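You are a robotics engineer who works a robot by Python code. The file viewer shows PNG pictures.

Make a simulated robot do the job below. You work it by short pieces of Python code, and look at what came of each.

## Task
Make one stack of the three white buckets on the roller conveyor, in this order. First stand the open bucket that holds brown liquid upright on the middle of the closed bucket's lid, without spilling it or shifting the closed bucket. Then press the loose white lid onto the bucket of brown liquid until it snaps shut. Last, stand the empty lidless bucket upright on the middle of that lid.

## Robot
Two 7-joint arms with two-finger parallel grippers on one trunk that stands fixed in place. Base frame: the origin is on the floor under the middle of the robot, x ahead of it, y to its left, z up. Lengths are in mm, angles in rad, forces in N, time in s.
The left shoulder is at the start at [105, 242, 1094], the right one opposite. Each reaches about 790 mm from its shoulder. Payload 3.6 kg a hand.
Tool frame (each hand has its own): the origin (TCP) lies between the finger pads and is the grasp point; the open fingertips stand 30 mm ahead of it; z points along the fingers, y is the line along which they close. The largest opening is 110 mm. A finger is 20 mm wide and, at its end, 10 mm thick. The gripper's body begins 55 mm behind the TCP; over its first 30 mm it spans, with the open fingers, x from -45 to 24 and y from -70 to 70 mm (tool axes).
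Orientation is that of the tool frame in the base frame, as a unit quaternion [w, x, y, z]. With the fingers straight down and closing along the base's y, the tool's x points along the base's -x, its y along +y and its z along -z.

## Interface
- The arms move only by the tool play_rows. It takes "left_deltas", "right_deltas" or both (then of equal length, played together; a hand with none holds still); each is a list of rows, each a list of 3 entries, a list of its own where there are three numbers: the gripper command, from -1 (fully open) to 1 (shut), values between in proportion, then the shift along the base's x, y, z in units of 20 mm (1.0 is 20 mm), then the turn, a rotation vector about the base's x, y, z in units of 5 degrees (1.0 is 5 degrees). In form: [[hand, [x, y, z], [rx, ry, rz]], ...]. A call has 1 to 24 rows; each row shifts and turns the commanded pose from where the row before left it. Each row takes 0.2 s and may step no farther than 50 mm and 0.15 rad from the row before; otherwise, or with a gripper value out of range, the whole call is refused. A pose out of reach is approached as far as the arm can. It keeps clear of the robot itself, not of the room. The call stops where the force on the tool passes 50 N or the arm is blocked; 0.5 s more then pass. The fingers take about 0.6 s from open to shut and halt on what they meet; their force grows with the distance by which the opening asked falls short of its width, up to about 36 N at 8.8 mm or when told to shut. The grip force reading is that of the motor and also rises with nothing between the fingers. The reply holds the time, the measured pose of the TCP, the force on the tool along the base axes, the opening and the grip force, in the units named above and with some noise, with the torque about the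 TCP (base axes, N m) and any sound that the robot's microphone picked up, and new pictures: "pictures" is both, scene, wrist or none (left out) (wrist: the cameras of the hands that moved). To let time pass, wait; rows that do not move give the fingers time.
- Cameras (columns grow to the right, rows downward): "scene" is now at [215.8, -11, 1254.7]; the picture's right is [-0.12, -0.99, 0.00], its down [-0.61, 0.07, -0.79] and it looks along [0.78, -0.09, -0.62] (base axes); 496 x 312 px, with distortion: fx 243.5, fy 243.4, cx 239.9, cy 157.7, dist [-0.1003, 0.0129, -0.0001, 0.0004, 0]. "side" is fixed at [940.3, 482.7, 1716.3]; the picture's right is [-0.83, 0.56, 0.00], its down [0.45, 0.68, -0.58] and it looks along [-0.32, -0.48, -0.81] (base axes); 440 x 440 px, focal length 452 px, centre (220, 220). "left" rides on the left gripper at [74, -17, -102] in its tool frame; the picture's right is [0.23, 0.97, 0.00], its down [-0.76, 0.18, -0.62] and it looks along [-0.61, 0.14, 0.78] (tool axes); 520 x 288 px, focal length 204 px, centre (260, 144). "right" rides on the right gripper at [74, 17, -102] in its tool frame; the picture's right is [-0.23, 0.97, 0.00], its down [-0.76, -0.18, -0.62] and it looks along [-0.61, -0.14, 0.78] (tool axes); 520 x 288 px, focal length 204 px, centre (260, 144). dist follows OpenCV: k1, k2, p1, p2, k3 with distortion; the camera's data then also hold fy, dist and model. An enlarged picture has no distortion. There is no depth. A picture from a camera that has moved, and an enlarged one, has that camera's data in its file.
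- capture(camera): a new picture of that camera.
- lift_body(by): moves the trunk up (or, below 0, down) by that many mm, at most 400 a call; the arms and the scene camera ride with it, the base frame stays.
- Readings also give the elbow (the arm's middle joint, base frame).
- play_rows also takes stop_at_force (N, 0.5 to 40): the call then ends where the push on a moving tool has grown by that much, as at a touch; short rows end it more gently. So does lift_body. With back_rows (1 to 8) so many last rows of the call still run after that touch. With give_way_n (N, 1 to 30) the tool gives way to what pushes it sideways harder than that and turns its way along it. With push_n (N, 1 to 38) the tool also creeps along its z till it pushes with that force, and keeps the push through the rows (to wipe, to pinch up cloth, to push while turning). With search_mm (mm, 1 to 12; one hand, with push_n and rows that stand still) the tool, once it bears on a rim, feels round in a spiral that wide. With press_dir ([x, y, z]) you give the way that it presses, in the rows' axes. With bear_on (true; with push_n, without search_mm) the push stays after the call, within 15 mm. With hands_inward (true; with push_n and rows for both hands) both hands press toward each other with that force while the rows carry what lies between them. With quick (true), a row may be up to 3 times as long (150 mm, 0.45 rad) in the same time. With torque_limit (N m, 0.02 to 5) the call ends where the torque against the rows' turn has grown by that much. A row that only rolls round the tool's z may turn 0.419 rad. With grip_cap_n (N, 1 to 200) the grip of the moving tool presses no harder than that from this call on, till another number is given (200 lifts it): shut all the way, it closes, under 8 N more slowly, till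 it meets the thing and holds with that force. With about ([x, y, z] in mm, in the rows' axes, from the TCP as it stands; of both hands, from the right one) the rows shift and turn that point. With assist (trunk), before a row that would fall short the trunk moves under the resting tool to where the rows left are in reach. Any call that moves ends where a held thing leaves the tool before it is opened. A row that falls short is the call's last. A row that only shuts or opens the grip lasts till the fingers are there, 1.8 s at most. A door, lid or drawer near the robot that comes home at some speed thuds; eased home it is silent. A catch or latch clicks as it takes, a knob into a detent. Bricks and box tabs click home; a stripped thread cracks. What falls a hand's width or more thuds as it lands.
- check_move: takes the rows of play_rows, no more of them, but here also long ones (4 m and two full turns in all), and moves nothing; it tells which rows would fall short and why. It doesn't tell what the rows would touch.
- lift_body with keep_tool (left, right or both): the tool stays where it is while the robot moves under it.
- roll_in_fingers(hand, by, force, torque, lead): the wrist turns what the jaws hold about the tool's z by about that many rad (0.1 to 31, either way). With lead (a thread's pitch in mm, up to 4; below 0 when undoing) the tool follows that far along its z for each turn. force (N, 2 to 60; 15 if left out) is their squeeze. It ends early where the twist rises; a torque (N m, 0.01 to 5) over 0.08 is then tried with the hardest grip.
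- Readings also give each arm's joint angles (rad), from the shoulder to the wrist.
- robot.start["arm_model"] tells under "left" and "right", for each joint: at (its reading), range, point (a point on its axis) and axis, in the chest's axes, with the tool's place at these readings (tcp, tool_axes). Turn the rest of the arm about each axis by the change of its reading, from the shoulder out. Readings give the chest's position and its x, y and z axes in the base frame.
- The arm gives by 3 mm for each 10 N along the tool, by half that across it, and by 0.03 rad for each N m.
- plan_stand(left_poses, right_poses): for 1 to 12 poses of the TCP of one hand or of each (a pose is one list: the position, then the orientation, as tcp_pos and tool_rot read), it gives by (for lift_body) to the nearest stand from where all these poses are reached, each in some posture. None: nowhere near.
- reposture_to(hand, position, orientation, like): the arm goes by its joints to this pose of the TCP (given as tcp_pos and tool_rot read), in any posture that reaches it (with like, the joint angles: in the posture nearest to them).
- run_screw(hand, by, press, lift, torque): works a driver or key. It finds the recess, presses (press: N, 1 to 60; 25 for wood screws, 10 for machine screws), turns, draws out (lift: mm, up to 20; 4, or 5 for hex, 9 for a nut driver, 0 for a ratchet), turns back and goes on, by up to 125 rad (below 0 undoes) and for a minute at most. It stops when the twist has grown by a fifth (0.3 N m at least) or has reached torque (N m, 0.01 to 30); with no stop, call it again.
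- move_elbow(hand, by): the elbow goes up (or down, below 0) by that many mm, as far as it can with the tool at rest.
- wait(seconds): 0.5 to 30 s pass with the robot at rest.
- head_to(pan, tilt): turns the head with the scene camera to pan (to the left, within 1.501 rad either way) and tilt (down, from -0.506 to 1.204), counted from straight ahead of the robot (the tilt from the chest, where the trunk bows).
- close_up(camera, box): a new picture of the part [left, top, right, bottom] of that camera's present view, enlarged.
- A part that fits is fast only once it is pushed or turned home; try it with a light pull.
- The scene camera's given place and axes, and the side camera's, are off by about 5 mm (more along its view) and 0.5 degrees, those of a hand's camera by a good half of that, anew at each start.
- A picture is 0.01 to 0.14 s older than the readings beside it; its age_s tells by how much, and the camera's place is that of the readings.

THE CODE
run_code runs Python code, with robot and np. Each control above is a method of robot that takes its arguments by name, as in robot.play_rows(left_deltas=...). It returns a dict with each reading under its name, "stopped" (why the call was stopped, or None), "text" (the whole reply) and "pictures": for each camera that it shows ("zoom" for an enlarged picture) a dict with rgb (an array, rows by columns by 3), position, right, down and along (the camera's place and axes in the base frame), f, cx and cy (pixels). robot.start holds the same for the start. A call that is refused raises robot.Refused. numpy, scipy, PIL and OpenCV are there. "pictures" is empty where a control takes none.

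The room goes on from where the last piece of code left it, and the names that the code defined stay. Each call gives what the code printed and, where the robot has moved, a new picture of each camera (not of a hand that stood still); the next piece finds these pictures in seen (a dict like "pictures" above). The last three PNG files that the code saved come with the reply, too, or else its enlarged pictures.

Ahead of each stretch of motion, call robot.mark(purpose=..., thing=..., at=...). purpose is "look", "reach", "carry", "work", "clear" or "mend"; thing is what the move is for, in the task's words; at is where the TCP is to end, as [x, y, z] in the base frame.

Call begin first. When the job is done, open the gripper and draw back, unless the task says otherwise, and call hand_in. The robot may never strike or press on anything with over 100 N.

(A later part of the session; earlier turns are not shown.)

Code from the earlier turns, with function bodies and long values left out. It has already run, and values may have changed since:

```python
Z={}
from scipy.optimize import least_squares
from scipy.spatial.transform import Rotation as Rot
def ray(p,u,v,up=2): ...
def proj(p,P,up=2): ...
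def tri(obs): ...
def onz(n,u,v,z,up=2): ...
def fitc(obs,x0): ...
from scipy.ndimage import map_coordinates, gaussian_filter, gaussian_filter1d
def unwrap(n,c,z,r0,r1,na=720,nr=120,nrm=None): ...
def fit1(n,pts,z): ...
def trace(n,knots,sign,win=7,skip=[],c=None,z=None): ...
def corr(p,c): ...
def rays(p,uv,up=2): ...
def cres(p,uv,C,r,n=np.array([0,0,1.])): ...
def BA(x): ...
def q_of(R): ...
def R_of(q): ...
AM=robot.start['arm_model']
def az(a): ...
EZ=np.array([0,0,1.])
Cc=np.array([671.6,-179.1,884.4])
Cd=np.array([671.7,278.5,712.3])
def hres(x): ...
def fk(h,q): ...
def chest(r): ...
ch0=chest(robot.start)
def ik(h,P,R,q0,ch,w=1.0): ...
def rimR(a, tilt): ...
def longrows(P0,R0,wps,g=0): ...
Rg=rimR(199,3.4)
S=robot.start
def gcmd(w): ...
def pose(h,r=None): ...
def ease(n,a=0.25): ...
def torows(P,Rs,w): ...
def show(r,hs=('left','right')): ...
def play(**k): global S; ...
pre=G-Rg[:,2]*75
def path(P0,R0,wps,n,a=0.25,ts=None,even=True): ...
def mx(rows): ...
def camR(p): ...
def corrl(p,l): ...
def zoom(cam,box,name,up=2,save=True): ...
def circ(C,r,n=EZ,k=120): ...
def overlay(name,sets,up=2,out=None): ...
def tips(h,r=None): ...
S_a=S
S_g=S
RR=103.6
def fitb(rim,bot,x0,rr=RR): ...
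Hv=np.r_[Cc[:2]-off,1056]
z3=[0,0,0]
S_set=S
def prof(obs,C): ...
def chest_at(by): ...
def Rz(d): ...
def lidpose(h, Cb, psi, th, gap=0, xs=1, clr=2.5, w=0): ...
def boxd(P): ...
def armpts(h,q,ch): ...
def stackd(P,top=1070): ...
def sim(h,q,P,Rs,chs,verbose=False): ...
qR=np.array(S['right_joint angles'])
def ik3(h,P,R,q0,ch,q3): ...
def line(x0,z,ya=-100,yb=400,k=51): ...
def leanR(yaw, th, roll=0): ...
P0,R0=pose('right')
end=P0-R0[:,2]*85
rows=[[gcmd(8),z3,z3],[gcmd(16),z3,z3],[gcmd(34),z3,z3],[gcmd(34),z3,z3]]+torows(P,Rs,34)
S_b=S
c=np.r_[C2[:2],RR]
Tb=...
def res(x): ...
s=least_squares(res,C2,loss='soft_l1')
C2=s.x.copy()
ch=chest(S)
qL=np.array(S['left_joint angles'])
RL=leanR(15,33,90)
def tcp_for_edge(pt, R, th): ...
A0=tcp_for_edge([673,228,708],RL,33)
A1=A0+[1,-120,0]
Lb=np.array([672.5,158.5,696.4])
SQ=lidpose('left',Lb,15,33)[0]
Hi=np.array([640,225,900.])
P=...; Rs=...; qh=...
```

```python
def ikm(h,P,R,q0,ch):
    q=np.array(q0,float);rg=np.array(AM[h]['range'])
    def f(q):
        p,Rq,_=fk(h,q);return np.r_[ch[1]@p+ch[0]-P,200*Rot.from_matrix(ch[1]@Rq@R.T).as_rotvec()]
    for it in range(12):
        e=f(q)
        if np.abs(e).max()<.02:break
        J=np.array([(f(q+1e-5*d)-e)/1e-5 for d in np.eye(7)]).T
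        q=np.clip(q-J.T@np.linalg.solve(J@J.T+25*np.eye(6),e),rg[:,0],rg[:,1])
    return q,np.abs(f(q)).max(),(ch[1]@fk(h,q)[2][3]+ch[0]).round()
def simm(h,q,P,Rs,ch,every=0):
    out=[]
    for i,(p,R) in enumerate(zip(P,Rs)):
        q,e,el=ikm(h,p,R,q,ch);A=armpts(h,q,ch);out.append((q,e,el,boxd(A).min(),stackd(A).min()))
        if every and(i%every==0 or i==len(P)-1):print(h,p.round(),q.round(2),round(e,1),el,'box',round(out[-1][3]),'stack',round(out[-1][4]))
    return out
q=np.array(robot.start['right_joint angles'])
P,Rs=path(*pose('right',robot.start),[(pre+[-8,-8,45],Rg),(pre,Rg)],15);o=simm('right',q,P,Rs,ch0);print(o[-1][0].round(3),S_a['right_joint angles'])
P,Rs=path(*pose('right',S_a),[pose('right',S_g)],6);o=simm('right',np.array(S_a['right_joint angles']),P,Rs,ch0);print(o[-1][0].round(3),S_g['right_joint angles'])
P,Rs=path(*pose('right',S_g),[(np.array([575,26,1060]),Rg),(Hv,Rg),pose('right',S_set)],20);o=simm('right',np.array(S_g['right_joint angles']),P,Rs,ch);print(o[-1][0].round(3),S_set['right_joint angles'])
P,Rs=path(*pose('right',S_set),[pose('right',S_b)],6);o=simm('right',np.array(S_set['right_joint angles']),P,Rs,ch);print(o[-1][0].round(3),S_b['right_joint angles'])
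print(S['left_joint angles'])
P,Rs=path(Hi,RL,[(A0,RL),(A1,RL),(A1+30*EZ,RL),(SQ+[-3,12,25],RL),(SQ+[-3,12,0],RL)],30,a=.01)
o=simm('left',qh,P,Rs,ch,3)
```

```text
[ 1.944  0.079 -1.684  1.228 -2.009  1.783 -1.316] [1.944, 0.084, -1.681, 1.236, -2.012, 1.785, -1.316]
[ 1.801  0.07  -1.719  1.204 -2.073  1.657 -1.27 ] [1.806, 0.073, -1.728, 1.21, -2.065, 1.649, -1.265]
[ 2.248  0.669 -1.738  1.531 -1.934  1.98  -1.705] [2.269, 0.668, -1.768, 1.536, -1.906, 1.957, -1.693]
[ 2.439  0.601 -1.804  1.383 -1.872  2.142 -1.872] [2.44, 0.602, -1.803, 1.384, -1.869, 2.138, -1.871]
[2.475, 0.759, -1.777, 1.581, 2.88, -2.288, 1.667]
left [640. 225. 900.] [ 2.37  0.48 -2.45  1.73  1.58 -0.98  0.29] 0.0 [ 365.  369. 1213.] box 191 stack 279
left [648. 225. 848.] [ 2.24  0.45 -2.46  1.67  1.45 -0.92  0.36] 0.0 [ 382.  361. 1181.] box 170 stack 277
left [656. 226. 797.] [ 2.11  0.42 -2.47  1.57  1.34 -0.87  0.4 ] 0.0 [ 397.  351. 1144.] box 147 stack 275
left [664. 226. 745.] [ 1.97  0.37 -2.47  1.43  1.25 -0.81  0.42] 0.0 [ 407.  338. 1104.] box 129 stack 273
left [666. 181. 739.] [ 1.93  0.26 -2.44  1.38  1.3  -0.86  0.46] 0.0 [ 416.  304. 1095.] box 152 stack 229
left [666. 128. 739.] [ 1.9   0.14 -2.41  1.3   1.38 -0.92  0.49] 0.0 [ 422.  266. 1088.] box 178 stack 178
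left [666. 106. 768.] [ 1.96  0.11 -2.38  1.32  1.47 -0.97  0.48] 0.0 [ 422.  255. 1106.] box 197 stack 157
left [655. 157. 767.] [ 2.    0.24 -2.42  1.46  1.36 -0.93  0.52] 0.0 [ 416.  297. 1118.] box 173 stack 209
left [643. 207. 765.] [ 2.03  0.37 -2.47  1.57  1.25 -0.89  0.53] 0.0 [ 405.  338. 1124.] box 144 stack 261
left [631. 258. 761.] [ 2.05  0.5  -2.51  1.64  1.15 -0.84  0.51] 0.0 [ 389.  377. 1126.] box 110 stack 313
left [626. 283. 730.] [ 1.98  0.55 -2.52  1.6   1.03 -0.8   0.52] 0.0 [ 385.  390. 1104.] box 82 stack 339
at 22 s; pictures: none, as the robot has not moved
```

```python
def ikm(h,P,R,q0,ch):
    q=np.array(q0,float);rg=np.array(AM[h]['range'])
    def f(q):
        p,Rq,_=fk(h,q);return np.r_[ch[1]@p+ch[0]-P,200*Rot.from_matrix(ch[1]@Rq@R.T).as_rotvec()]
    for it in range(15):
        e=f(q)
        if np.abs(e).max()<.02:break
        J=np.array([(f(q+1e-5*d)-e)/1e-5 for d in np.eye(7)]).T
        dq=-J.T@np.linalg.solve(J@J.T+25*np.eye(6),e)
        b=((q<=rg[:,0]+1e-6)&(dq<0))|((q>=rg[:,1]-1e-6)&(dq>0))
        if b.any():J[:,b]=0;dq=-J.T@np.linalg.solve(J@J.T+25*np.eye(6),e)
        q=np.clip(q+dq,rg[:,0],rg[:,1])
    return q,np.abs(f(q)).max(),(ch[1]@fk(h,q)[2][3]+ch[0]).round()
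qR=np.array(S['right_joint angles'])
def whole(q3,psi0,psi1,thL,thR,yl):
    print('====',q3,psi0,psi1,thL,thR,yl)
    RL=leanR(psi0,thL,90);Lb=np.array([673,yl,696.4]);SQ=lidpose('left',Lb,psi0,thL)[0]
    A0=tcp_for_edge([673,228,708],RL,thL);A1=A0+[1,yl-278.5,0]
    qh,e,el=ik3('left',Hi,RL,np.array([2.2,.5,q3,1.5,1.5,-1.2,0.2]),ch,q3)
    P,Rs=path(Hi,RL,[(A0,RL),(A1,RL),(A1+30*EZ,RL),(SQ+[-2,8,25],RL),(SQ+[-2,8,0],RL)],20,a=.01);oL=simm('left',qh,P,Rs,ch,99)
    PR,RRt=lidpose('right',Lb,psi0,thR,gap=8)
    P,Rs=path(*pose('right'),[(np.array([590,-60,1125]),leanR(18,15,90)),(np.array([650,45,1030]),leanR(psi0,thR-8,90)),(PR+[0,3,100],RRt),(PR,RRt)],20,a=.01);oR=simm('right',qR,P,Rs,ch,4)
    P,Rs=path(Lb,Rz(psi0),[(Lb+[0,0,80],Rz(psi0)),(np.array([672,90,1000]),Rz(psi0)),(np.array([671,20,1090]),Rz(psi0)),(np.r_[C2[:2],1085],Rz(psi1))],24,a=.01)
    for h,th,o in(('left',thL,oL),('right',thR,oR)):
        T_=[lidpose(h,p,np.degrees(Rot.from_matrix(R).as_rotvec()[2]),th) for p,R in zip(P,Rs)]
        simm(h,o[-1][0],[t[0] for t in T_],[t[1] for t in T_],ch,6)
whole(-2.42,15,5,36,42,150)
whole(-2.42,20,0,40,42,140)
```

```text
==== -2.42 15 5 36 42 150
left [640. 225. 900.] [ 2.35  0.51 -2.42  1.77  1.48 -1.03  0.38] 0.0 [ 364.  376. 1207.] box 187 stack 279
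left [626. 271. 729.] [ 1.95  0.54 -2.47  1.62  0.95 -0.88  0.63] 0.0 [ 386.  387. 1095.] box 82 stack 326
right [ 566. -215. 1123.] [ 2.44  0.6  -1.81  1.38 -1.87  2.14 -1.87] 0.0 [ 336. -395. 1237.] box 653 stack 109
right [ 583.  -89. 1125.] [ 2.36  0.35 -1.66  1.31 -1.89  1.98 -1.56] 0.0 [ 372. -321. 1236.] box 548 stack 111
right [ 621.   12. 1090.] [ 2.23  0.14 -1.6   1.25 -2.05  1.71 -1.24] 0.0 [ 397. -256. 1207.] box 452 stack 106
right [664.  42. 987.] [ 2.01  0.1  -1.66  1.29 -2.32  1.4  -0.93] 0.0 [ 418. -243. 1139.] box 404 stack 96
right [689.  27. 860.] [ 1.75  0.11 -1.75  1.24 -2.55  1.14 -0.74] 0.0 [ 421. -249. 1057.] box 411 stack 59
right [691.  22. 728.] [ 1.49  0.03 -1.78  0.98 -2.69  0.89 -0.63] 0.0 [ 403. -223.  976.] box 415 stack 65
left [628. 263. 729.] [ 1.94  0.52 -2.47  1.61  0.97 -0.89  0.63] 0.0 [ 389.  381. 1095.] box 88 stack 318
left [628. 253. 888.] [ 2.37  0.57 -2.48  1.83  1.39 -0.98  0.4 ] 0.0 [ 354.  395. 1205.] box 169 stack 309
left [ 627.  200. 1038.] [ 2.64  0.46 -2.37  1.75  1.91 -1.17  0.18] 0.0 [ 321.  363. 1281.] box 211 stack 259
left [ 628.   87. 1123.] [ 2.69  0.17 -2.22  1.45  2.26 -1.36  0.14] 0.0 [ 324.  271. 1310.] box 222 stack 179
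left [ 646.  -62. 1118.] [ 2.51 -0.21 -2.1   0.95  2.35 -1.44 -0.01] 0.0 [ 350.  152. 1263.] box 222 stack 94
right [689.  30. 728.] [ 1.49  0.01 -1.79  0.97 -2.7   0.9  -0.63] 0.0 [ 402. -217.  976.] box 407 stack 71
right [688.  20. 886.] [ 1.8   0.15 -1.73  1.29 -2.53  1.18 -0.76] 0.0 [ 422. -260. 1074.] box 419 stack 56
right [ 688.  -33. 1036.] [ 2.07  0.3  -1.64  1.4  -2.29  1.34 -1.  ] 0.0 [ 407. -307. 1158.] box 490 stack 20
right [ 684. -147. 1121.] [ 2.22  0.55 -1.6   1.44 -2.13  1.44 -1.28] 0.0 [ 369. -382. 1191.] box 616 stack 94
right [ 665. -302. 1116.] [ 2.25  0.89 -1.64  1.56 -2.14  1.46 -1.37] 0.0 [ 308. -467. 1173.] box 653 stack 90
==== -2.42 20 0 40 42 140
left [640. 225. 900.] [ 2.34  0.48 -2.42  1.79  1.41 -1.12  0.59] 0.0 [ 369.  367. 1205.] box 189 stack 271
left [615. 256. 728.] [ 1.94  0.48 -2.49  1.68  0.92 -1.05  0.89] 0.0 [ 395.  370. 1094.] box 97 stack 308
right [ 566. -215. 1123.] [ 2.44  0.6  -1.81  1.38 -1.87  2.14 -1.87] 0.0 [ 336. -395. 1237.] box 653 stack 109
right [ 583.  -89. 1125.] [ 2.36  0.35 -1.66  1.31 -1.89  1.98 -1.56] 0.0 [ 372. -321. 1236.] box 547 stack 111
right [ 621.   13. 1089.] [ 2.22  0.15 -1.59  1.26 -2.04  1.69 -1.28] 0.0 [ 398. -259. 1205.] box 452 stack 105
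right [667.  41. 985.] [ 1.98  0.12 -1.64  1.29 -2.29  1.35 -1.03] 0.0 [ 419. -251. 1132.] box 409 stack 88
right [700.  20. 860.] [ 1.73  0.15 -1.7   1.21 -2.49  1.07 -0.88] 0.0 [ 420. -259. 1050.] box 430 stack 43
right [702.  14. 728.] [ 1.47  0.06 -1.72  0.94 -2.61  0.8  -0.8 ] 0.0 [ 401. -231.  971.] box 435 stack 46
left [617. 248. 728.] [ 1.93  0.46 -2.48  1.66  0.94 -1.06  0.89] 0.0 [ 398.  364. 1093.] box 102 stack 300
left [617. 240. 890.] [ 2.36  0.53 -2.47  1.89  1.34 -1.13  0.67] 0.0 [ 360.  382. 1208.] box 182 stack 292
left [ 616.  192. 1045.] [ 2.66  0.44 -2.34  1.81  1.85 -1.26  0.4 ] 0.0 [ 320.  354. 1287.] box 214 stack 251
left [ 620.   73. 1122.] [ 2.69  0.14 -2.19  1.49  2.18 -1.41  0.32] 0.0 [ 324.  260. 1311.] box 222 stack 167
left [ 655.  -60. 1117.] [ 2.47 -0.14 -2.02  1.04  2.16 -1.38 -0.03] 0.0 [ 360.  172. 1259.] box 222 stack 91
right [699.  21. 728.] [ 1.47  0.04 -1.73  0.93 -2.62  0.81 -0.79] 0.0 [ 401. -226.  971.] box 427 stack 53
right [699.  13. 890.] [ 1.78  0.18 -1.68  1.27 -2.46  1.11 -0.9 ] 0.0 [ 421. -270. 1068.] box 436 stack 39
right [ 698.  -34. 1045.] [ 2.05  0.31 -1.6   1.33 -2.22  1.3  -1.15] 0.0 [ 408. -309. 1153.] box 501 stack 21
right [ 691. -157. 1121.] [ 2.19  0.57 -1.57  1.4  -2.09  1.42 -1.39] 0.0 [ 369. -387. 1184.] box 629 stack 94
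right [ 654. -301. 1116.] [ 2.27  0.9  -1.64  1.62 -2.22  1.53 -1.26] 0.0 [ 306. -468. 1176.] box 653 stack 90
at 22 s; pictures: none, as the robot has not moved
```

```python
PSI=10;THL=35;THR=44
RL=leanR(PSI,THL,90)
Hi=np.array([640,222,880.])
qh,e,el=ik3('left',Hi,RL,np.array([2.2,.5,-2.45,1.5,1.5,-1.2,0.2]),ch,-2.46);print(qh,e,el)
A0=tcp_for_edge([673,228,708],RL,THL)
robot.mark(purpose='reach',thing='loose white lid',at=A0.tolist())
S=robot.reposture_to(hand='left',position=Hi.tolist(),orientation=q_of(RL),like=qh.tolist());show(S)
def clear(h='left'):
    A=armpts(h,np.array(S[h+'_joint angles']),chest(S));return round(boxd(A).min()),round(stackd(A).min())
print(clear())
```

```text
[ 2.32510711  0.49983239 -2.46        1.75899659  1.41879953 -0.91820938  0.30817548] 6.821210263296962e-13 [ 368.  375. 1201.]
t 23.7 stopped None chest [90.5, -1.2, 1087.0]
  left [639.8, 221.5, 879.5] [0.192, 0.615, 0.73, 0.23] F [0.5, -1.8, -0.3] M [0.0, 0.06, -0.01] open 110.0 0.1 
    q [2.227, 0.588, -2.293, 1.759, 1.415, -1.066, 0.274] elbow [364.8, 396.9, 1171.8]
  right [565.3, -215.0, 1122.6] [0.021, 0.58, 0.813, 0.03] F [-0.4, 0.5, 0.1] M [-0.03, -0.01, 0.0] open 34.2 0.0 
    q [2.443, 0.602, -1.803, 1.386, -1.869, 2.14, -1.871] elbow [335.5, -392.4, 1234.2]
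(160, 279)
at 24 s; pictures: scene, left, side
```

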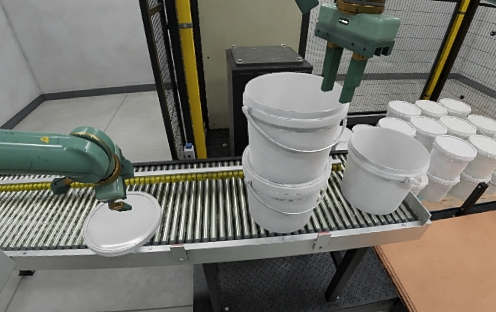

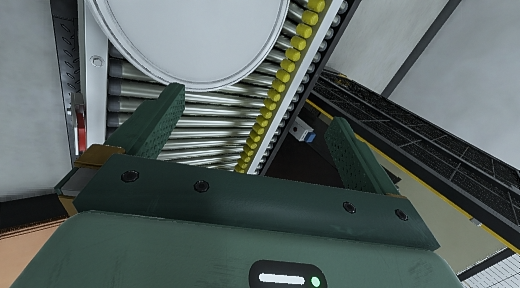

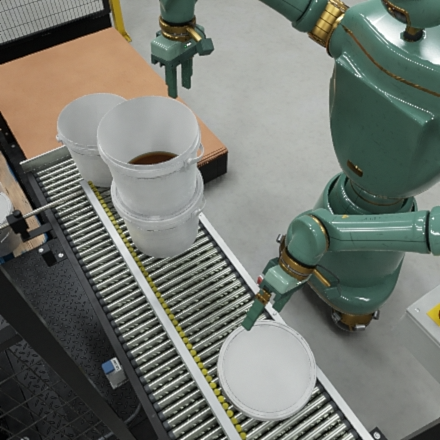

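```python
print('screw',tri([('l_box',506,153),('d_box',714,293)]),'yellow',tri([('l_box',570,133),('d_box',779,318)]),'corner',tri([('l_box',428,190),('d_box',633,290),('s_box',75,97)]),'low',tri([('l_box',308,117),('d_box',524,445),('s_box',290,293)]))
for z in(970,985):print([onz('l_box',u,v,z).round() for u,v in((785,155),(905,0),(838,78))])
print('yellow2',onz('l_box',762,190,946).round())
ch=chest(S);qL=np.array(S['left_joint angles'])
for psi,thL,yl in((10,35,155),(10,33,140),(10,30,140),(15,32,150),(5,33,125)):
    R_=leanR(psi,thL,90);SQ=lidpose('left',np.array([674,yl,696.4]),psi,thL,gap=8)[0]
    P,Rs=path(*pose('left'),[(A0,RL)],8,a=.01);o=simm('left',qL,P,Rs,ch);c0=o[-1][3]
    P,Rs=path(A0,RL,[(A0+[0,yl-278,0],RL),(SQ+25*EZ,R_),(SQ,R_)],14,a=.01);o=simm('left',o[-1][0],P,Rs,ch)
    A=armpts('left',o[-1][0],ch);i=boxd(A).argmin()
    PR,RRt=lidpose('right',np.array([674,yl,696.4]),psi,THR,gap=8)
    P,Rs=path(*pose('right'),[(np.array([590,-60,1125]),leanR(18,15,90)),(np.array([650,45,1030]),leanR(psi,THR-8,90)),(PR+[0,3,100],RRt),(PR,RRt)],20,a=.01);oR=simm('right',qR,P,Rs,ch)
    print(psi,thL,yl,'drag',round(c0),'squeeze',round(o[-1][3]),A[i].round(),o[-1][2],o[-1][0].round(2),'| right',oR[-1][0].round(2),round(min(x[4] for x in oR)))
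zoom('side',[240,180,440,380],'d_arm')
```

```text
screw (array([449.9, 400.4, 959. ]), [0.0, 0.0]) yellow (array([441.9, 413.7, 959. ]), [0.2, 0.2]) corner (array([463. , 388.1, 954.3]), [0.2, 0.1, 0.3]) low (array([459.6, 390.6, 852.9]), [1.0, 0.5, 0.7])
[array([434., 463., 970.]), array([401., 463., 970.]), array([417., 461., 970.])]
[array([434., 449., 985.]), array([403., 449., 985.]), array([418., 448., 985.])]
yellow2 [442. 486. 946.]
10 35 155 drag 94 squeeze 59 [ 419.  366. 1023.] [ 374.  408. 1078.] [ 1.88  0.63 -2.35  1.57  0.98 -0.83  0.36] | right [ 1.51  0.01 -1.85  1.04 -2.81  0.99 -0.44] 74
10 33 140 drag 94 squeeze 69 [ 414.  365. 1038.] [ 380.  398. 1079.] [ 1.88  0.6  -2.34  1.55  1.06 -0.84  0.32] | right [ 1.52  0.06 -1.85  1.09 -2.82  0.99 -0.43] 66
10 30 140 drag 94 squeeze 72 [ 417.  364. 1041.] [ 381.  396. 1081.] [ 1.89  0.59 -2.33  1.52  1.18 -0.82  0.21] | right [ 1.52  0.06 -1.85  1.09 -2.82  0.99 -0.43] 66
15 32 150 drag 94 squeeze 70 [ 411.  367. 1041.] [ 379.  400. 1081.] [ 1.89  0.6  -2.34  1.58  1.1  -0.91  0.41] | right [ 1.49  0.04 -1.79  1.   -2.76  0.89 -0.57] 60
5 33 125 drag 94 squeeze 72 [ 419.  359. 1036.] [ 384.  391. 1077.] [ 1.87  0.57 -2.33  1.5   1.08 -0.77  0.2 ] | right [ 1.55  0.09 -1.91  1.18 -2.86  1.08 -0.31] 57
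at 24 s; pictures: d_arm.png
```

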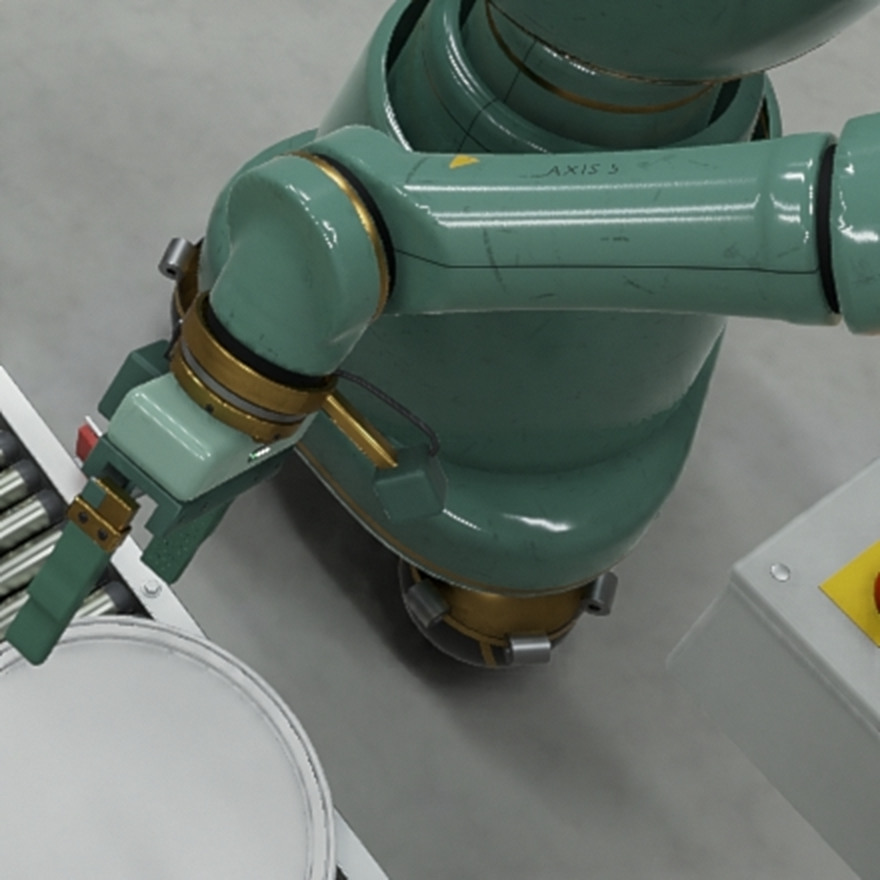

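```python
def boxd(P):
    def d(lo,hi):return np.linalg.norm(np.maximum(0,np.maximum(np.array(lo)-P,P-np.array(hi))),axis=-1)
    return np.minimum(d([200,388,850],[464,800,959]),d([220,420,850],[436,780,995]))
S=robot.move_elbow(hand='left',by=27);show(S,['left'])
ch=chest(S);qL=np.array(S['left_joint angles'])
for psi,thL,thR,yl in((15,33,44,165),(12,34,46,165),(15,35,48,160),(12,35,44,160)):
    R_=leanR(psi,thL,90);SQ=lidpose('left',np.array([672,yl,696.4]),psi,thL,gap=8)[0]
    P,Rs=path(*pose('left'),[(A0,RL)],8,a=.01);o=simm('left',qL,P,Rs,ch);c0=o[-1][3]
    P,Rs=path(A0,RL,[(A0+[0,yl-278,0],RL),(SQ+25*EZ,R_),(SQ,R_)],14,a=.01);o=simm('left',o[-1][0],P,Rs,ch)
    PR,RRt=lidpose('right',np.array([672,yl,696.4]),psi,thR,gap=8)
    P,Rs=path(*pose('right'),[(np.array([590,-60,1125]),leanR(18,15,90)),(np.array([650,55,1030]),leanR(psi,thR-8,90)),(PR+[0,3,100],RRt),(PR,RRt)],20,a=.01);oR=simm('right',qR,P,Rs,ch)
    print(psi,thL,thR,yl,'drag',round(c0),'squeeze',round(o[-1][3]),o[-1][0].round(2),'| right',oR[-1][0].round(2),round(min(x[4] for x in oR)))
zoom('left',None,'l_c',save=False);overlay('l_c',[circ(Cd,104.9),circ(Cd-16*EZ,110.5),tips('left')])
```

```text
t 24.7 stopped None chest [90.5, -1.1, 1087.2]
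  left [639.8, 221.7, 879.3] [0.193, 0.614, 0.73, 0.228] F [-0.9, -0.6, 0.9] M [0.0, -0.03, 0.01] open 110.0 0.1 
    q [2.335, 0.49, -2.471, 1.758, 1.426, -0.906, 0.305] elbow [367.6, 371.3, 1202.1]
15 33 44 165 drag 113 squeeze 73 [ 1.98  0.56 -2.52  1.6   1.04 -0.79  0.51] | right [ 1.49 -0.01 -1.8   0.96 -2.75  0.89 -0.57] 69
12 34 46 165 drag 113 squeeze 68 [ 1.98  0.57 -2.51  1.58  0.99 -0.75  0.47] | right [ 1.5  -0.   -1.85  1.02 -2.85  0.95 -0.42] 77
15 35 48 160 drag 113 squeeze 75 [ 1.97  0.55 -2.51  1.62  0.97 -0.83  0.6 ] | right [ 1.5   0.02 -1.87  1.02 -2.86  0.86 -0.39] 70
12 35 44 160 drag 113 squeeze 70 [ 1.97  0.56 -2.51  1.6   0.95 -0.77  0.52] | right [ 1.5   0.01 -1.84  1.01 -2.79  0.95 -0.48] 73
at 25 s; pictures: scene, side, l_c.png
```

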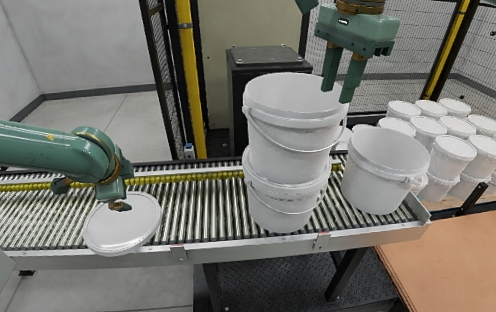

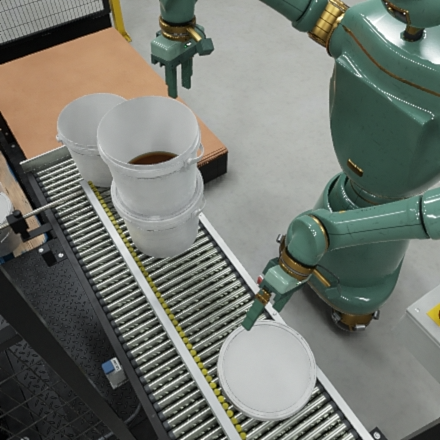

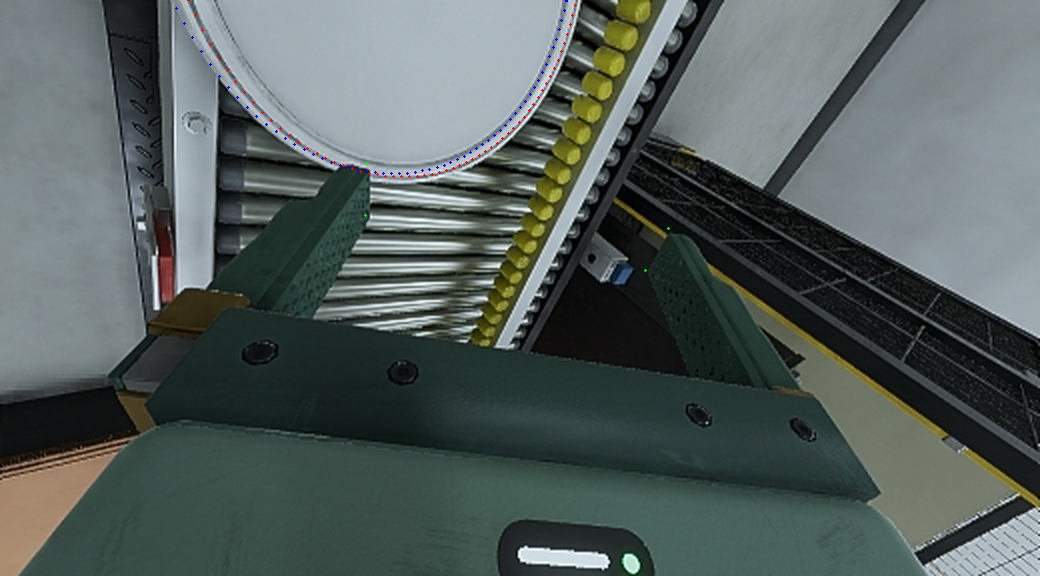

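```python
PSI=14;THL=34;THR=44;YL=163
RL=leanR(PSI,THL,90)
A0=tcp_for_edge([673,226,708],RL,THL)
robot.mark(purpose='reach',thing='loose white lid',at=A0.tolist())
P,Rs=path(*pose('left'),[(A0+12*EZ,RL)],8,a=.3)
play(left_deltas=torows(P,Rs,[80,50,20,0,0,0,0,0]))
if S['stopped'] is None:
    play(left_deltas=[[1,[0,0,-0.1],z3]]*10,stop_at_force=3)
def edge(h):
    P,R=pose(h);yy=R[:,1]*(1 if R[2,1]>0 else -1);return P+30*R[:,2]-10*yy
print(edge('left'),clear())
zoom('side',[190,250,330,390],'d_t')
```

```text
t 27.1 stopped None chest [88.2, 0.2, 1094.2]
  left [665.2, 225.5, 750.4] [0.181, 0.589, 0.752, 0.234] F [-0.8, 0.1, 0.4] M [0.0, -0.04, -0.01] open 0.0 27.8 
    q [1.772, 0.513, -2.126, 1.433, 1.152, -1.03, 0.318] elbow [388.5, 376.1, 1063.2]
  * left joints allow a turn about the tool's z of [3.491, -2.967]
t 29.2 stopped stopped in row 8 (left hand): the force on the tool changed by as much as was asked; the commanded pose now lies on the row's line, as far along as the tool got chest [87.8, 0.1, 1094.2]
  left [666.2, 224.2, 738.9] [0.181, 0.589, 0.752, 0.234] F [-0.3, 0.3, 2.2] M [0.0, 0.03, 0.03] open 0.0 27.5 
    q [1.744, 0.499, -2.122, 1.401, 1.131, -1.014, 0.316] elbow [392.3, 366.0, 1053.9]
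  * left joints allow a turn about the tool's z of [3.491, -2.967]
  * stopped in row 8 (left hand) the force on the tool changed by as much as was asked; the commanded pose now lies on the row's line, as far along as the tool got
[674.62528867 226.39578736 708.49945677] (78, 272)
at 29 s; pictures: scene, left, side, d_t.png
```

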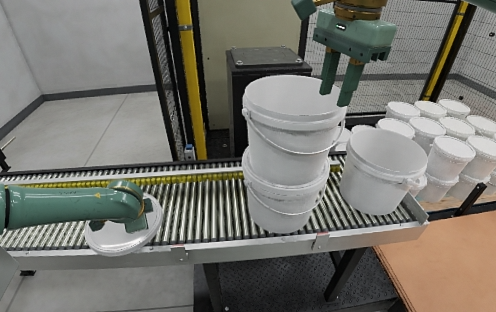

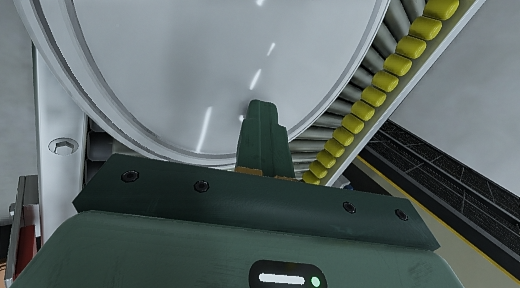

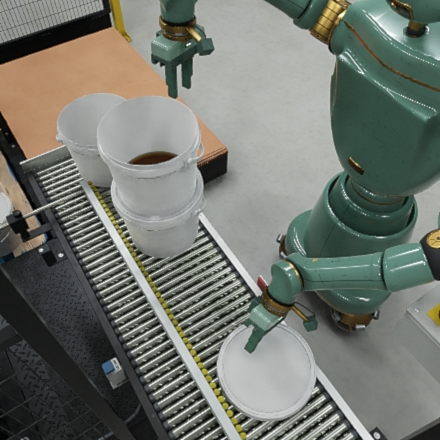

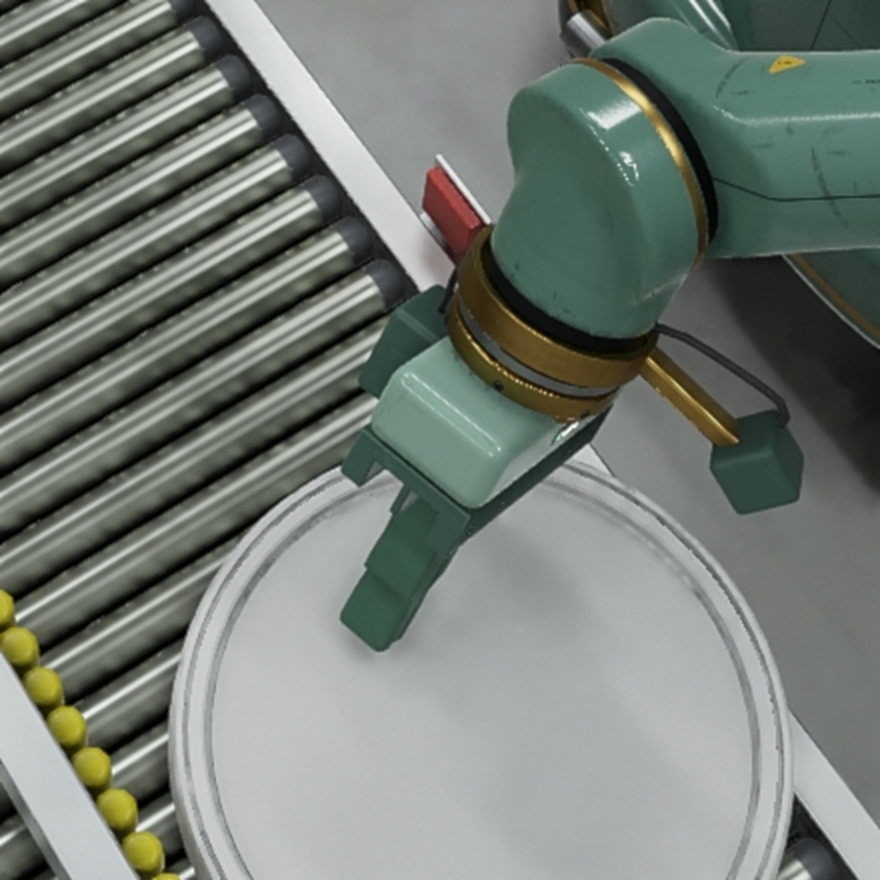

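```python
def chest_z(z):
    d=1097.1-z;pit=0.241+0.00136*d+1.2e-6*d*d
    return np.array([87.4+0.33*d+5e-4*d*d,0,z]),Rot.from_rotvec([0,pit,0]).as_matrix()
qL=np.array(S['left_joint angles'])
PR,RRt=lidpose('right',np.array([674,140,696.4]),12,44,gap=6)
for q3 in(-2.1,-1.8,-1.5,-1.2,-0.9):
    q,e,el=ik3('right',PR,RRt,np.array([1.5,0,-1.8,1,-2.7,.9,-.5]),chest_z(1094),q3);print(q.round(2),round(e,1),el,stackd(armpts('right',q,chest_z(1094))).min().round())
for cz in(1094,1125,1150):
  c_=chest_z(cz)
  for yl in(125,145,160):
    for psi in(0,10,20):
        Lb=np.array([674,yl,696.4]);s_=f'{cz} y{yl} psi{psi} L:'
        for th in(28,34):
            q,e,el=ik3('left',*lidpose('left',Lb,psi,th,gap=6),qL,c_,-2.12);s_+=f' {boxd(armpts("left",q,c_)).min():.0f}'
        for th in(36,46):
            q,e,el=ik3('right',*lidpose('right',Lb,psi,th,gap=6),np.array([1.5,0,-1.7,1,-2.6,.9,-.5]),c_,-1.6);s_+=f' | R{th}: stack {stackd(armpts("right",q,c_)).min():.0f} q2 {q[1]:.2f} q4 {q[3]:.2f} q5 {q[4]:.2f} e {e:.1f}'
        print(s_)
```

```text
[ 1.62 -0.   -2.1   1.04 -2.64  0.81 -0.27] 0.0 [ 410. -216. 1013.] 65.0
[ 1.47  0.06 -1.8   1.04 -2.82  0.93 -0.5 ] 0.0 [ 399. -231.  977.] 65.0
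[ 1.36  0.06 -1.55  1.   -2.86  0.98 -0.75] 7.7 [ 388. -232.  952.] 63.0
[ 1.27  0.05 -1.34  0.95 -2.86  0.99 -0.98] 16.1 [ 379. -228.  934.] 54.0
[ 1.19  0.02 -1.12  0.9  -2.86  0.98 -1.2 ] 22.1 [ 369. -222.  918.] 41.0
1094 y125 psi0 L: 59 49 | R36: stack 63 q2 0.06 q4 1.08 q5 -2.86 e 2.4 | R46: stack 63 q2 0.07 q4 1.11 q5 -2.86 e 20.4
1094 y125 psi10 L: 61 53 | R36: stack 53 q2 0.07 q4 1.00 q5 -2.74 e 0.0 | R46: stack 50 q2 0.11 q4 1.08 q5 -2.86 e 11.2
1094 y125 psi20 L: 65 58 | R36: stack 34 q2 0.04 q4 0.84 q5 -2.49 e 0.0 | R46: stack 39 q2 0.12 q4 1.00 q5 -2.80 e 0.0
1094 y145 psi0 L: 49 40 | R36: stack 82 q2 -0.01 q4 1.01 q5 -2.86 e 2.2 | R46: stack 83 q2 0.00 q4 1.04 q5 -2.86 e 19.2
1094 y145 psi10 L: 52 44 | R36: stack 71 q2 0.00 q4 0.93 q5 -2.73 e 0.0 | R46: stack 70 q2 0.05 q4 1.01 q5 -2.86 e 10.7
1094 y145 psi20 L: 56 50 | R36: stack 49 q2 -0.04 q4 0.76 q5 -2.48 e 0.0 | R46: stack 56 q2 0.05 q4 0.93 q5 -2.80 e 0.0
1094 y160 psi0 L: 41 32 | R36: stack 97 q2 -0.06 q4 0.95 q5 -2.86 e 1.8 | R46: stack 98 q2 -0.05 q4 0.98 q5 -2.86 e 18.2
1094 y160 psi10 L: 45 37 | R36: stack 81 q2 -0.05 q4 0.86 q5 -2.72 e 0.0 | R46: stack 84 q2 -0.00 q4 0.96 q5 -2.86 e 10.1
1094 y160 psi20 L: 50 43 | R36: stack 61 q2 -0.10 q4 0.68 q5 -2.46 e 0.0 | R46: stack 66 q2 0.00 q4 0.88 q5 -2.80 e 0.0
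1125 y125 psi0 L: 72 63 | R36: stack 63 q2 -0.00 q4 0.91 q5 -2.86 e 1.1 | R46: stack 63 q2 0.00 q4 0.93 q5 -2.86 e 19.5
1125 y125 psi10 L: 76 69 | R36: stack 53 q2 -0.01 q4 0.80 q5 -2.69 e 0.0 | R46: stack 51 q2 0.04 q4 0.89 q5 -2.86 e 9.5
1125 y125 psi20 L: 81 74 | R36: stack 39 q2 -0.08 q4 0.57 q5 -2.36 e 0.0 | R46: stack 39 q2 0.03 q4 0.78 q5 -2.74 e 0.0
1125 y145 psi0 L: 61 52 | R36: stack 83 q2 -0.08 q4 0.83 q5 -2.86 e 0.5 | R46: stack 83 q2 -0.07 q4 0.84 q5 -2.86 e 18.1
1125 y145 psi10 L: 66 59 | R36: stack 72 q2 -0.09 q4 0.71 q5 -2.67 e 0.0 | R46: stack 71 q2 -0.03 q4 0.81 q5 -2.86 e 8.6
1125 y145 psi20 L: 72 66 | R36: stack 57 q2 -0.19 q4 0.41 q5 -2.29 e 0.0 | R46: stack 57 q2 -0.04 q4 0.70 q5 -2.73 e 0.0
1125 y160 psi0 L: 52 43 | R36: stack 98 q2 -0.14 q4 0.75 q5 -2.86 e 0.0 | R46: stack 99 q2 -0.14 q4 0.76 q5 -2.86 e 16.9
1125 y160 psi10 L: 57 51 | R36: stack 87 q2 -0.15 q4 0.62 q5 -2.65 e 0.0 | R46: stack 86 q2 -0.09 q4 0.74 q5 -2.86 e 7.7
1125 y160 psi20 L: 65 59 | R36: stack 71 q2 -0.31 q4 0.19 q5 -2.16 e 1.5 | R46: stack 72 q2 -0.11 q4 0.61 q5 -2.70 e 0.0
1150 y125 psi0 L: 83 73 | R36: stack 63 q2 -0.07 q4 0.74 q5 -2.85 e 0.0 | R46: stack 64 q2 -0.08 q4 0.73 q5 -2.86 e 17.5
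1150 y125 psi10 L: 87 80 | R36: stack 53 q2 -0.11 q4 0.57 q5 -2.60 e 0.0 | R46: stack 52 q2 -0.04 q4 0.70 q5 -2.86 e 6.7
1150 y125 psi20 L: 94 88 | R36: stack 38 q2 -0.25 q4 0.19 q5 -2.09 e 4.1 | R46: stack 39 q2 -0.08 q4 0.52 q5 -2.61 e 0.0
1150 y145 psi0 L: 70 62 | R36: stack 83 q2 -0.16 q4 0.62 q5 -2.82 e 0.0 | R46: stack 85 q2 -0.18 q4 0.59 q5 -2.86 e 15.2
1150 y145 psi10 L: 75 69 | R36: stack 72 q2 -0.22 q4 0.40 q5 -2.54 e 0.0 | R46: stack 72 q2 -0.13 q4 0.59 q5 -2.86 e 5.2
1150 y145 psi20 L: 83 78 | R36: stack 56 q2 -0.28 q4 0.19 q5 -2.14 e 9.0 | R46: stack 57 q2 -0.21 q4 0.32 q5 -2.47 e 0.0
1150 y160 psi0 L: 61 53 | R36: stack 98 q2 -0.24 q4 0.49 q5 -2.79 e 0.0 | R46: stack 103 q2 -0.40 q4 0.18 q5 -2.86 e 11.8
1150 y160 psi10 L: 67 60 | R36: stack 86 q2 -0.34 q4 0.19 q5 -2.43 e 2.0 | R46: stack 87 q2 -0.20 q4 0.48 q5 -2.86 e 3.3
1150 y160 psi20 L: 75 70 | R36: stack 69 q2 -0.30 q4 0.19 q5 -2.18 e 12.8 | R46: stack 71 q2 -0.30 q4 0.19 q5 -2.38 e 3.2
at 29 s; pictures: none, as the robot has not moved
```

```python
P0,R0=pose('left');E0=edge('left')
robot.mark(purpose='work',thing='loose white lid',at=(P0+[1,-130,0]).tolist())
P,Rs=path(P0,R0,[(P0+[0,-100,0],R0)],9,a=.3)
play(left_deltas=torows(P,Rs,0),push_n=4,press_dir=[0,0,-1])
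print(edge('left'),clear())
Cp=Cd+np.r_[(edge('left')-E0)[:2],0]
for cam,box,n in(('left',None,'l_d'),('scene',[100,175,230,265],'s_d'),('side',[170,260,310,400],'d_d')):
    zoom(cam,box,n,save=False);overlay(n,[circ(Cp,104.9),circ(Cp-16*EZ,110.5)])
```

```text
t 31.4 stopped None chest [87.7, 0.2, 1094.2]
  left [666.4, 124.2, 740.2] [0.181, 0.588, 0.752, 0.237] F [0.9, 1.5, 4.9] M [0.06, -0.04, 0.04] open 0.0 28.0 
    q [1.695, 0.264, -2.058, 1.288, 1.206, -1.164, 0.424] elbow [411.1, 295.3, 1044.2]
  * left joints allow a turn about the tool's z of [3.491, -2.793]
[674.94097971 126.5438228  709.84282358] (121, 176)
at 31 s; pictures: scene, left, side, l_d.png, s_d.png, d_d.png
```

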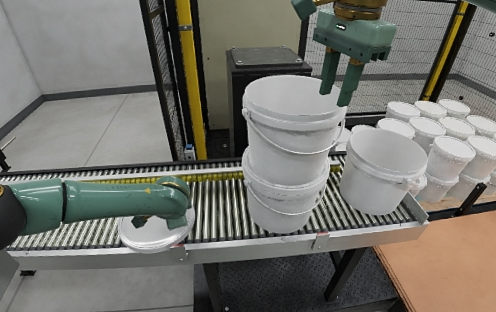

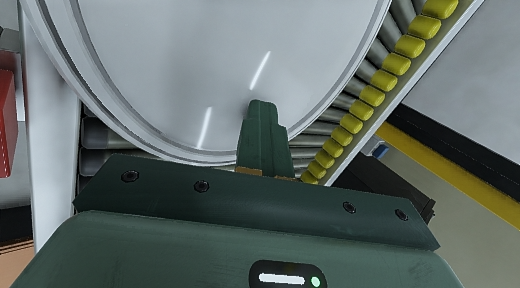

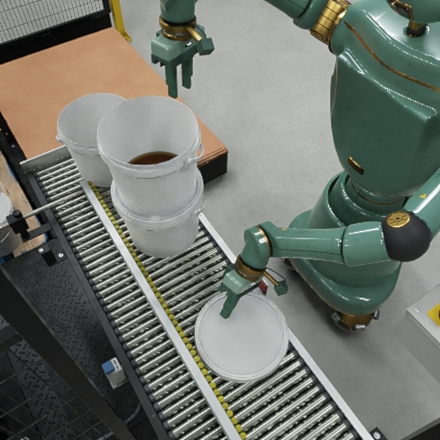

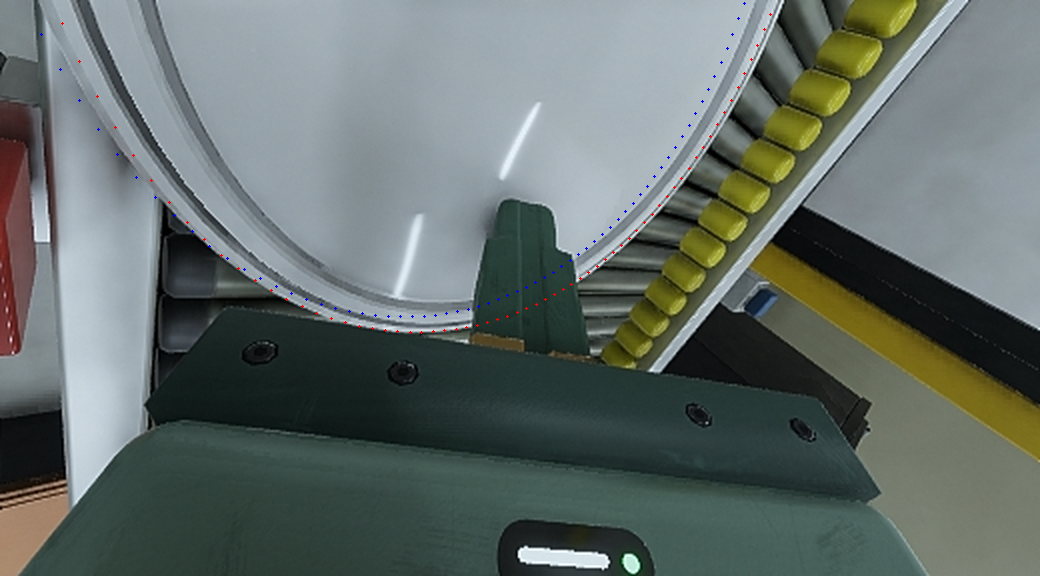

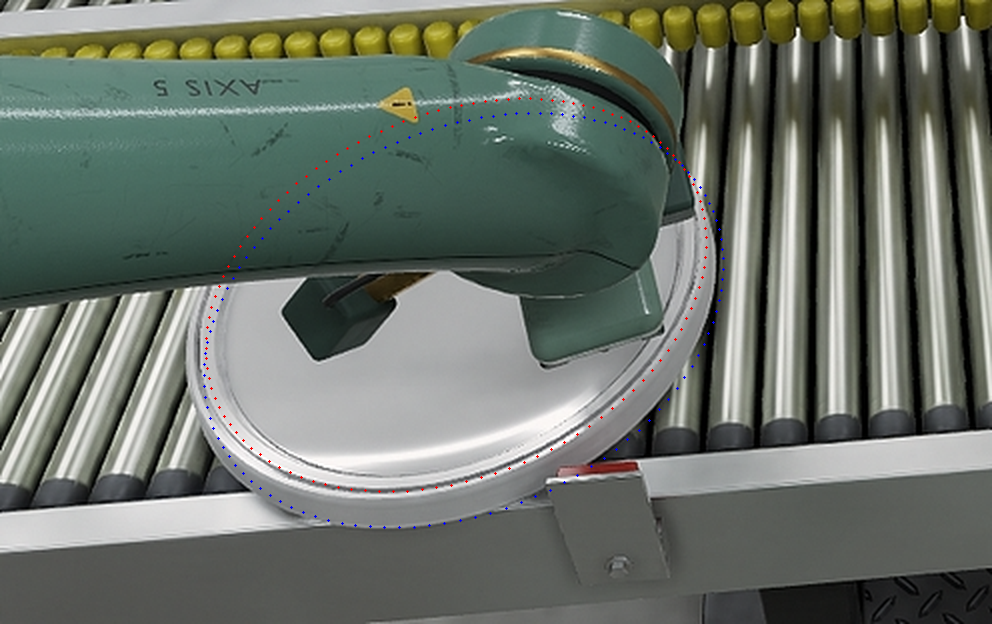

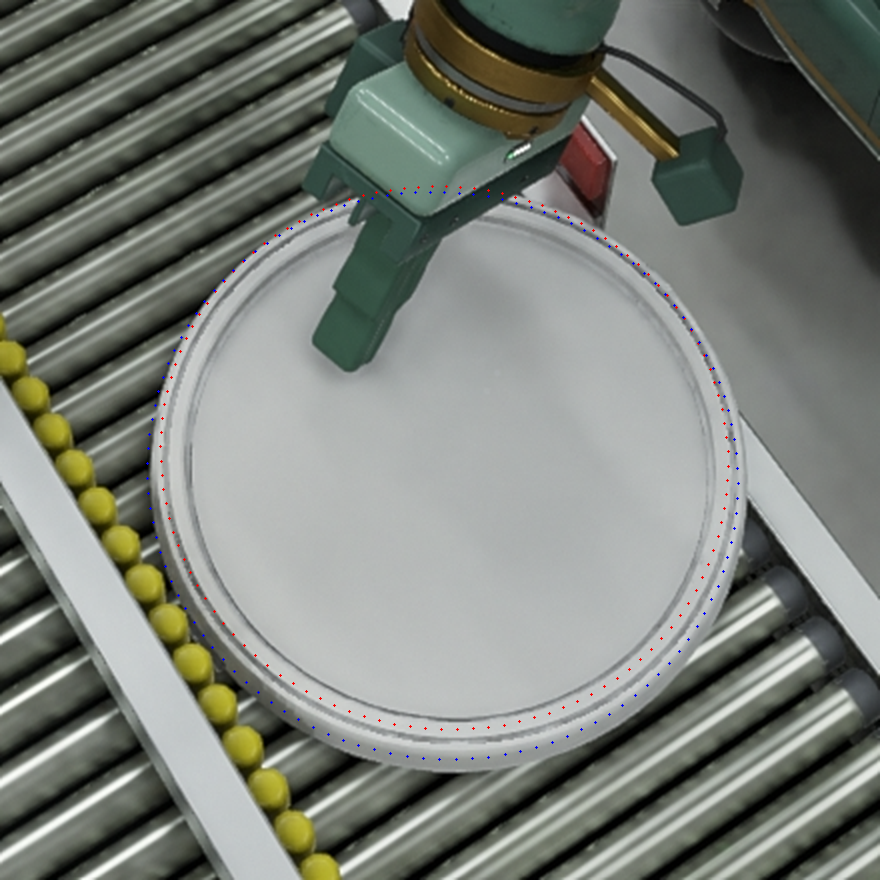

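```python
def fitlid(names,C,n=None,free=(0,1),skips={},win=9,it=2,r=104.9):
    x=np.r_[C,(0,0) if n is None else n[:2]/n[2]]
    for k in range(it):
        obs={}
        nn=np.r_[x[3:5],1.];nn/=np.linalg.norm(nn)
        for nm in names:
            p=Z[nm];g=p['rgb'].astype(float);na=720;rs=np.arange(-30,31)*.25
            PP=np.array([circ(x[:3],r+d,nn,na) for d in rs]);uv=proj(p,PP.reshape(-1,3),1)-.5
            U=np.stack([map_coordinates(g[...,c],[uv[:,1],uv[:,0]],order=1,cval=0).reshape(len(rs),na) for c in range(3)],-1)
            Gm=gaussian_filter(U.mean(-1),(1.5,2),mode='nearest');o=[]
            for a in range(0,na,8):
                if any(lo<=a/2<=hi for lo,hi in skips.get(nm,[])):continue
                seg=Gm[30-win:31+win,a];i=seg.argmin();j=30-win+i
                col=U[j-7:j+8,a]
                if i in(0,2*win) or col.mean(-1).min()<70 or np.abs(col[:,1]-col[:,0]).max()>22:continue
                if min(Gm[j-7,a],Gm[j+6,a])-Gm[j,a]<10:continue
                o.append(proj(p,PP[j,a])[0])
            if o:obs[nm]=np.array(o)
        def res(y):
            xx=x.copy();xx[list(free)]=y
            return np.concatenate([cres(Z[k],uv,xx[:3],r,np.r_[xx[3:5],1.]) for k,uv in obs.items()])
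        s=least_squares(res,x[list(free)],loss='soft_l1',f_scale=.5,x_scale='jac');x[list(free)]=s.x
    print(names,x.round(3),'rms',np.std(s.fun).round(2),{k:len(v) for k,v in obs.items()});return x
c0=Cp+[-.5,4,0]
xd=fitlid(['d_d'],c0);fitlid(['s_d'],c0);fitlid(['l_d'],c0+[3,0,0])
for n in('d_d','d_gr'):
    g=Z[n]['rgb'].astype(float);m=(g[...,0]-g[...,2]>45)&(g[...,1]-g[...,2]>45);v,u=np.nonzero(m)
    d=rays(Z[n],np.c_[u+.5,v+.5],1);P=Z[n]['position']+d*((744-Z[n]['position'][2])/d[:,2])[:,None]
    print(n,np.percentile(P[:,0]-0.0313*(P[:,1]-148),[0.3,1,3,50]))
```

```text
['d_d'] [672.648 182.617 712.3     0.      0.   ] rms 0.18 {'d_d': 81}
['s_d'] [673.122 182.657 712.3     0.      0.   ] rms 0.26 {'s_d': 48}
['l_d'] [674.055 182.219 712.3     0.      0.   ] rms 0.23 {'l_d': 14}
d_d [541.26938627 542.71871207 546.0092915  795.08565889]
d_gr [789.63349752 789.93479246 790.42499056 795.36634738]
at 31 s; pictures: none, as the robot has not moved
```

```python
P0,R0=pose('left')
P,Rs=path(P0,R0,[(P0+[2,-36,0],R0)],5,a=.35)
play(left_deltas=torows(P,Rs,0),push_n=4,press_dir=[0,0,-1])
print(edge('left'),clear())
for cam,box,n in(('left',None,'l_e'),('scene',[110,175,240,265],'s_e'),('side',[165,255,305,395],'d_e')):zoom(cam,box,n,save=False)
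c0=np.array([674.3,147.7,712.3]);fitlid(['d_e'],c0);fitlid(['s_e'],c0);fitlid(['l_e'],c0+[1,0,0]);xd=fitlid(['d_e','s_e'],c0)
Cd2=xd[:3].copy()
for n in('l_e','s_e','d_e'):overlay(n,[circ(Cd2,104.9),circ(Cd2-16*EZ,110.5),tips('left')])
```

```text
t 32.9 stopped None chest [87.8, -0.3, 1095.6]
  left [666.6, 87.2, 739.1] [0.181, 0.588, 0.753, 0.235] F [-1.6, 1.5, 5.2] M [0.09, -0.03, -0.02] open 0.0 28.1 
    q [1.67, 0.166, -2.032, 1.204, 1.239, -1.197, 0.424] elbow [415.3, 269.3, 1031.1]
  * left joints allow a turn about the tool's z of [3.491, -3.665]
[675.05754987  89.4419532  708.71178689] (142, 139)
['d_e'] [673.095 147.581 712.3     0.      0.   ] rms 1.1 {'d_e': 40}
['s_e'] [673.198 147.742 712.3     0.      0.   ] rms 1.1 {'s_e': 9}
['l_e'] [683.016 145.157 712.3     0.      0.   ] rms 0.14 {'l_e': 12}
['d_e', 's_e'] [673.101 147.667 712.3     0.      0.   ] rms 1.1 {'d_e': 40, 's_e': 9}
at 33 s; pictures: scene, left, side, l_e.png, s_e.png, d_e.png
```

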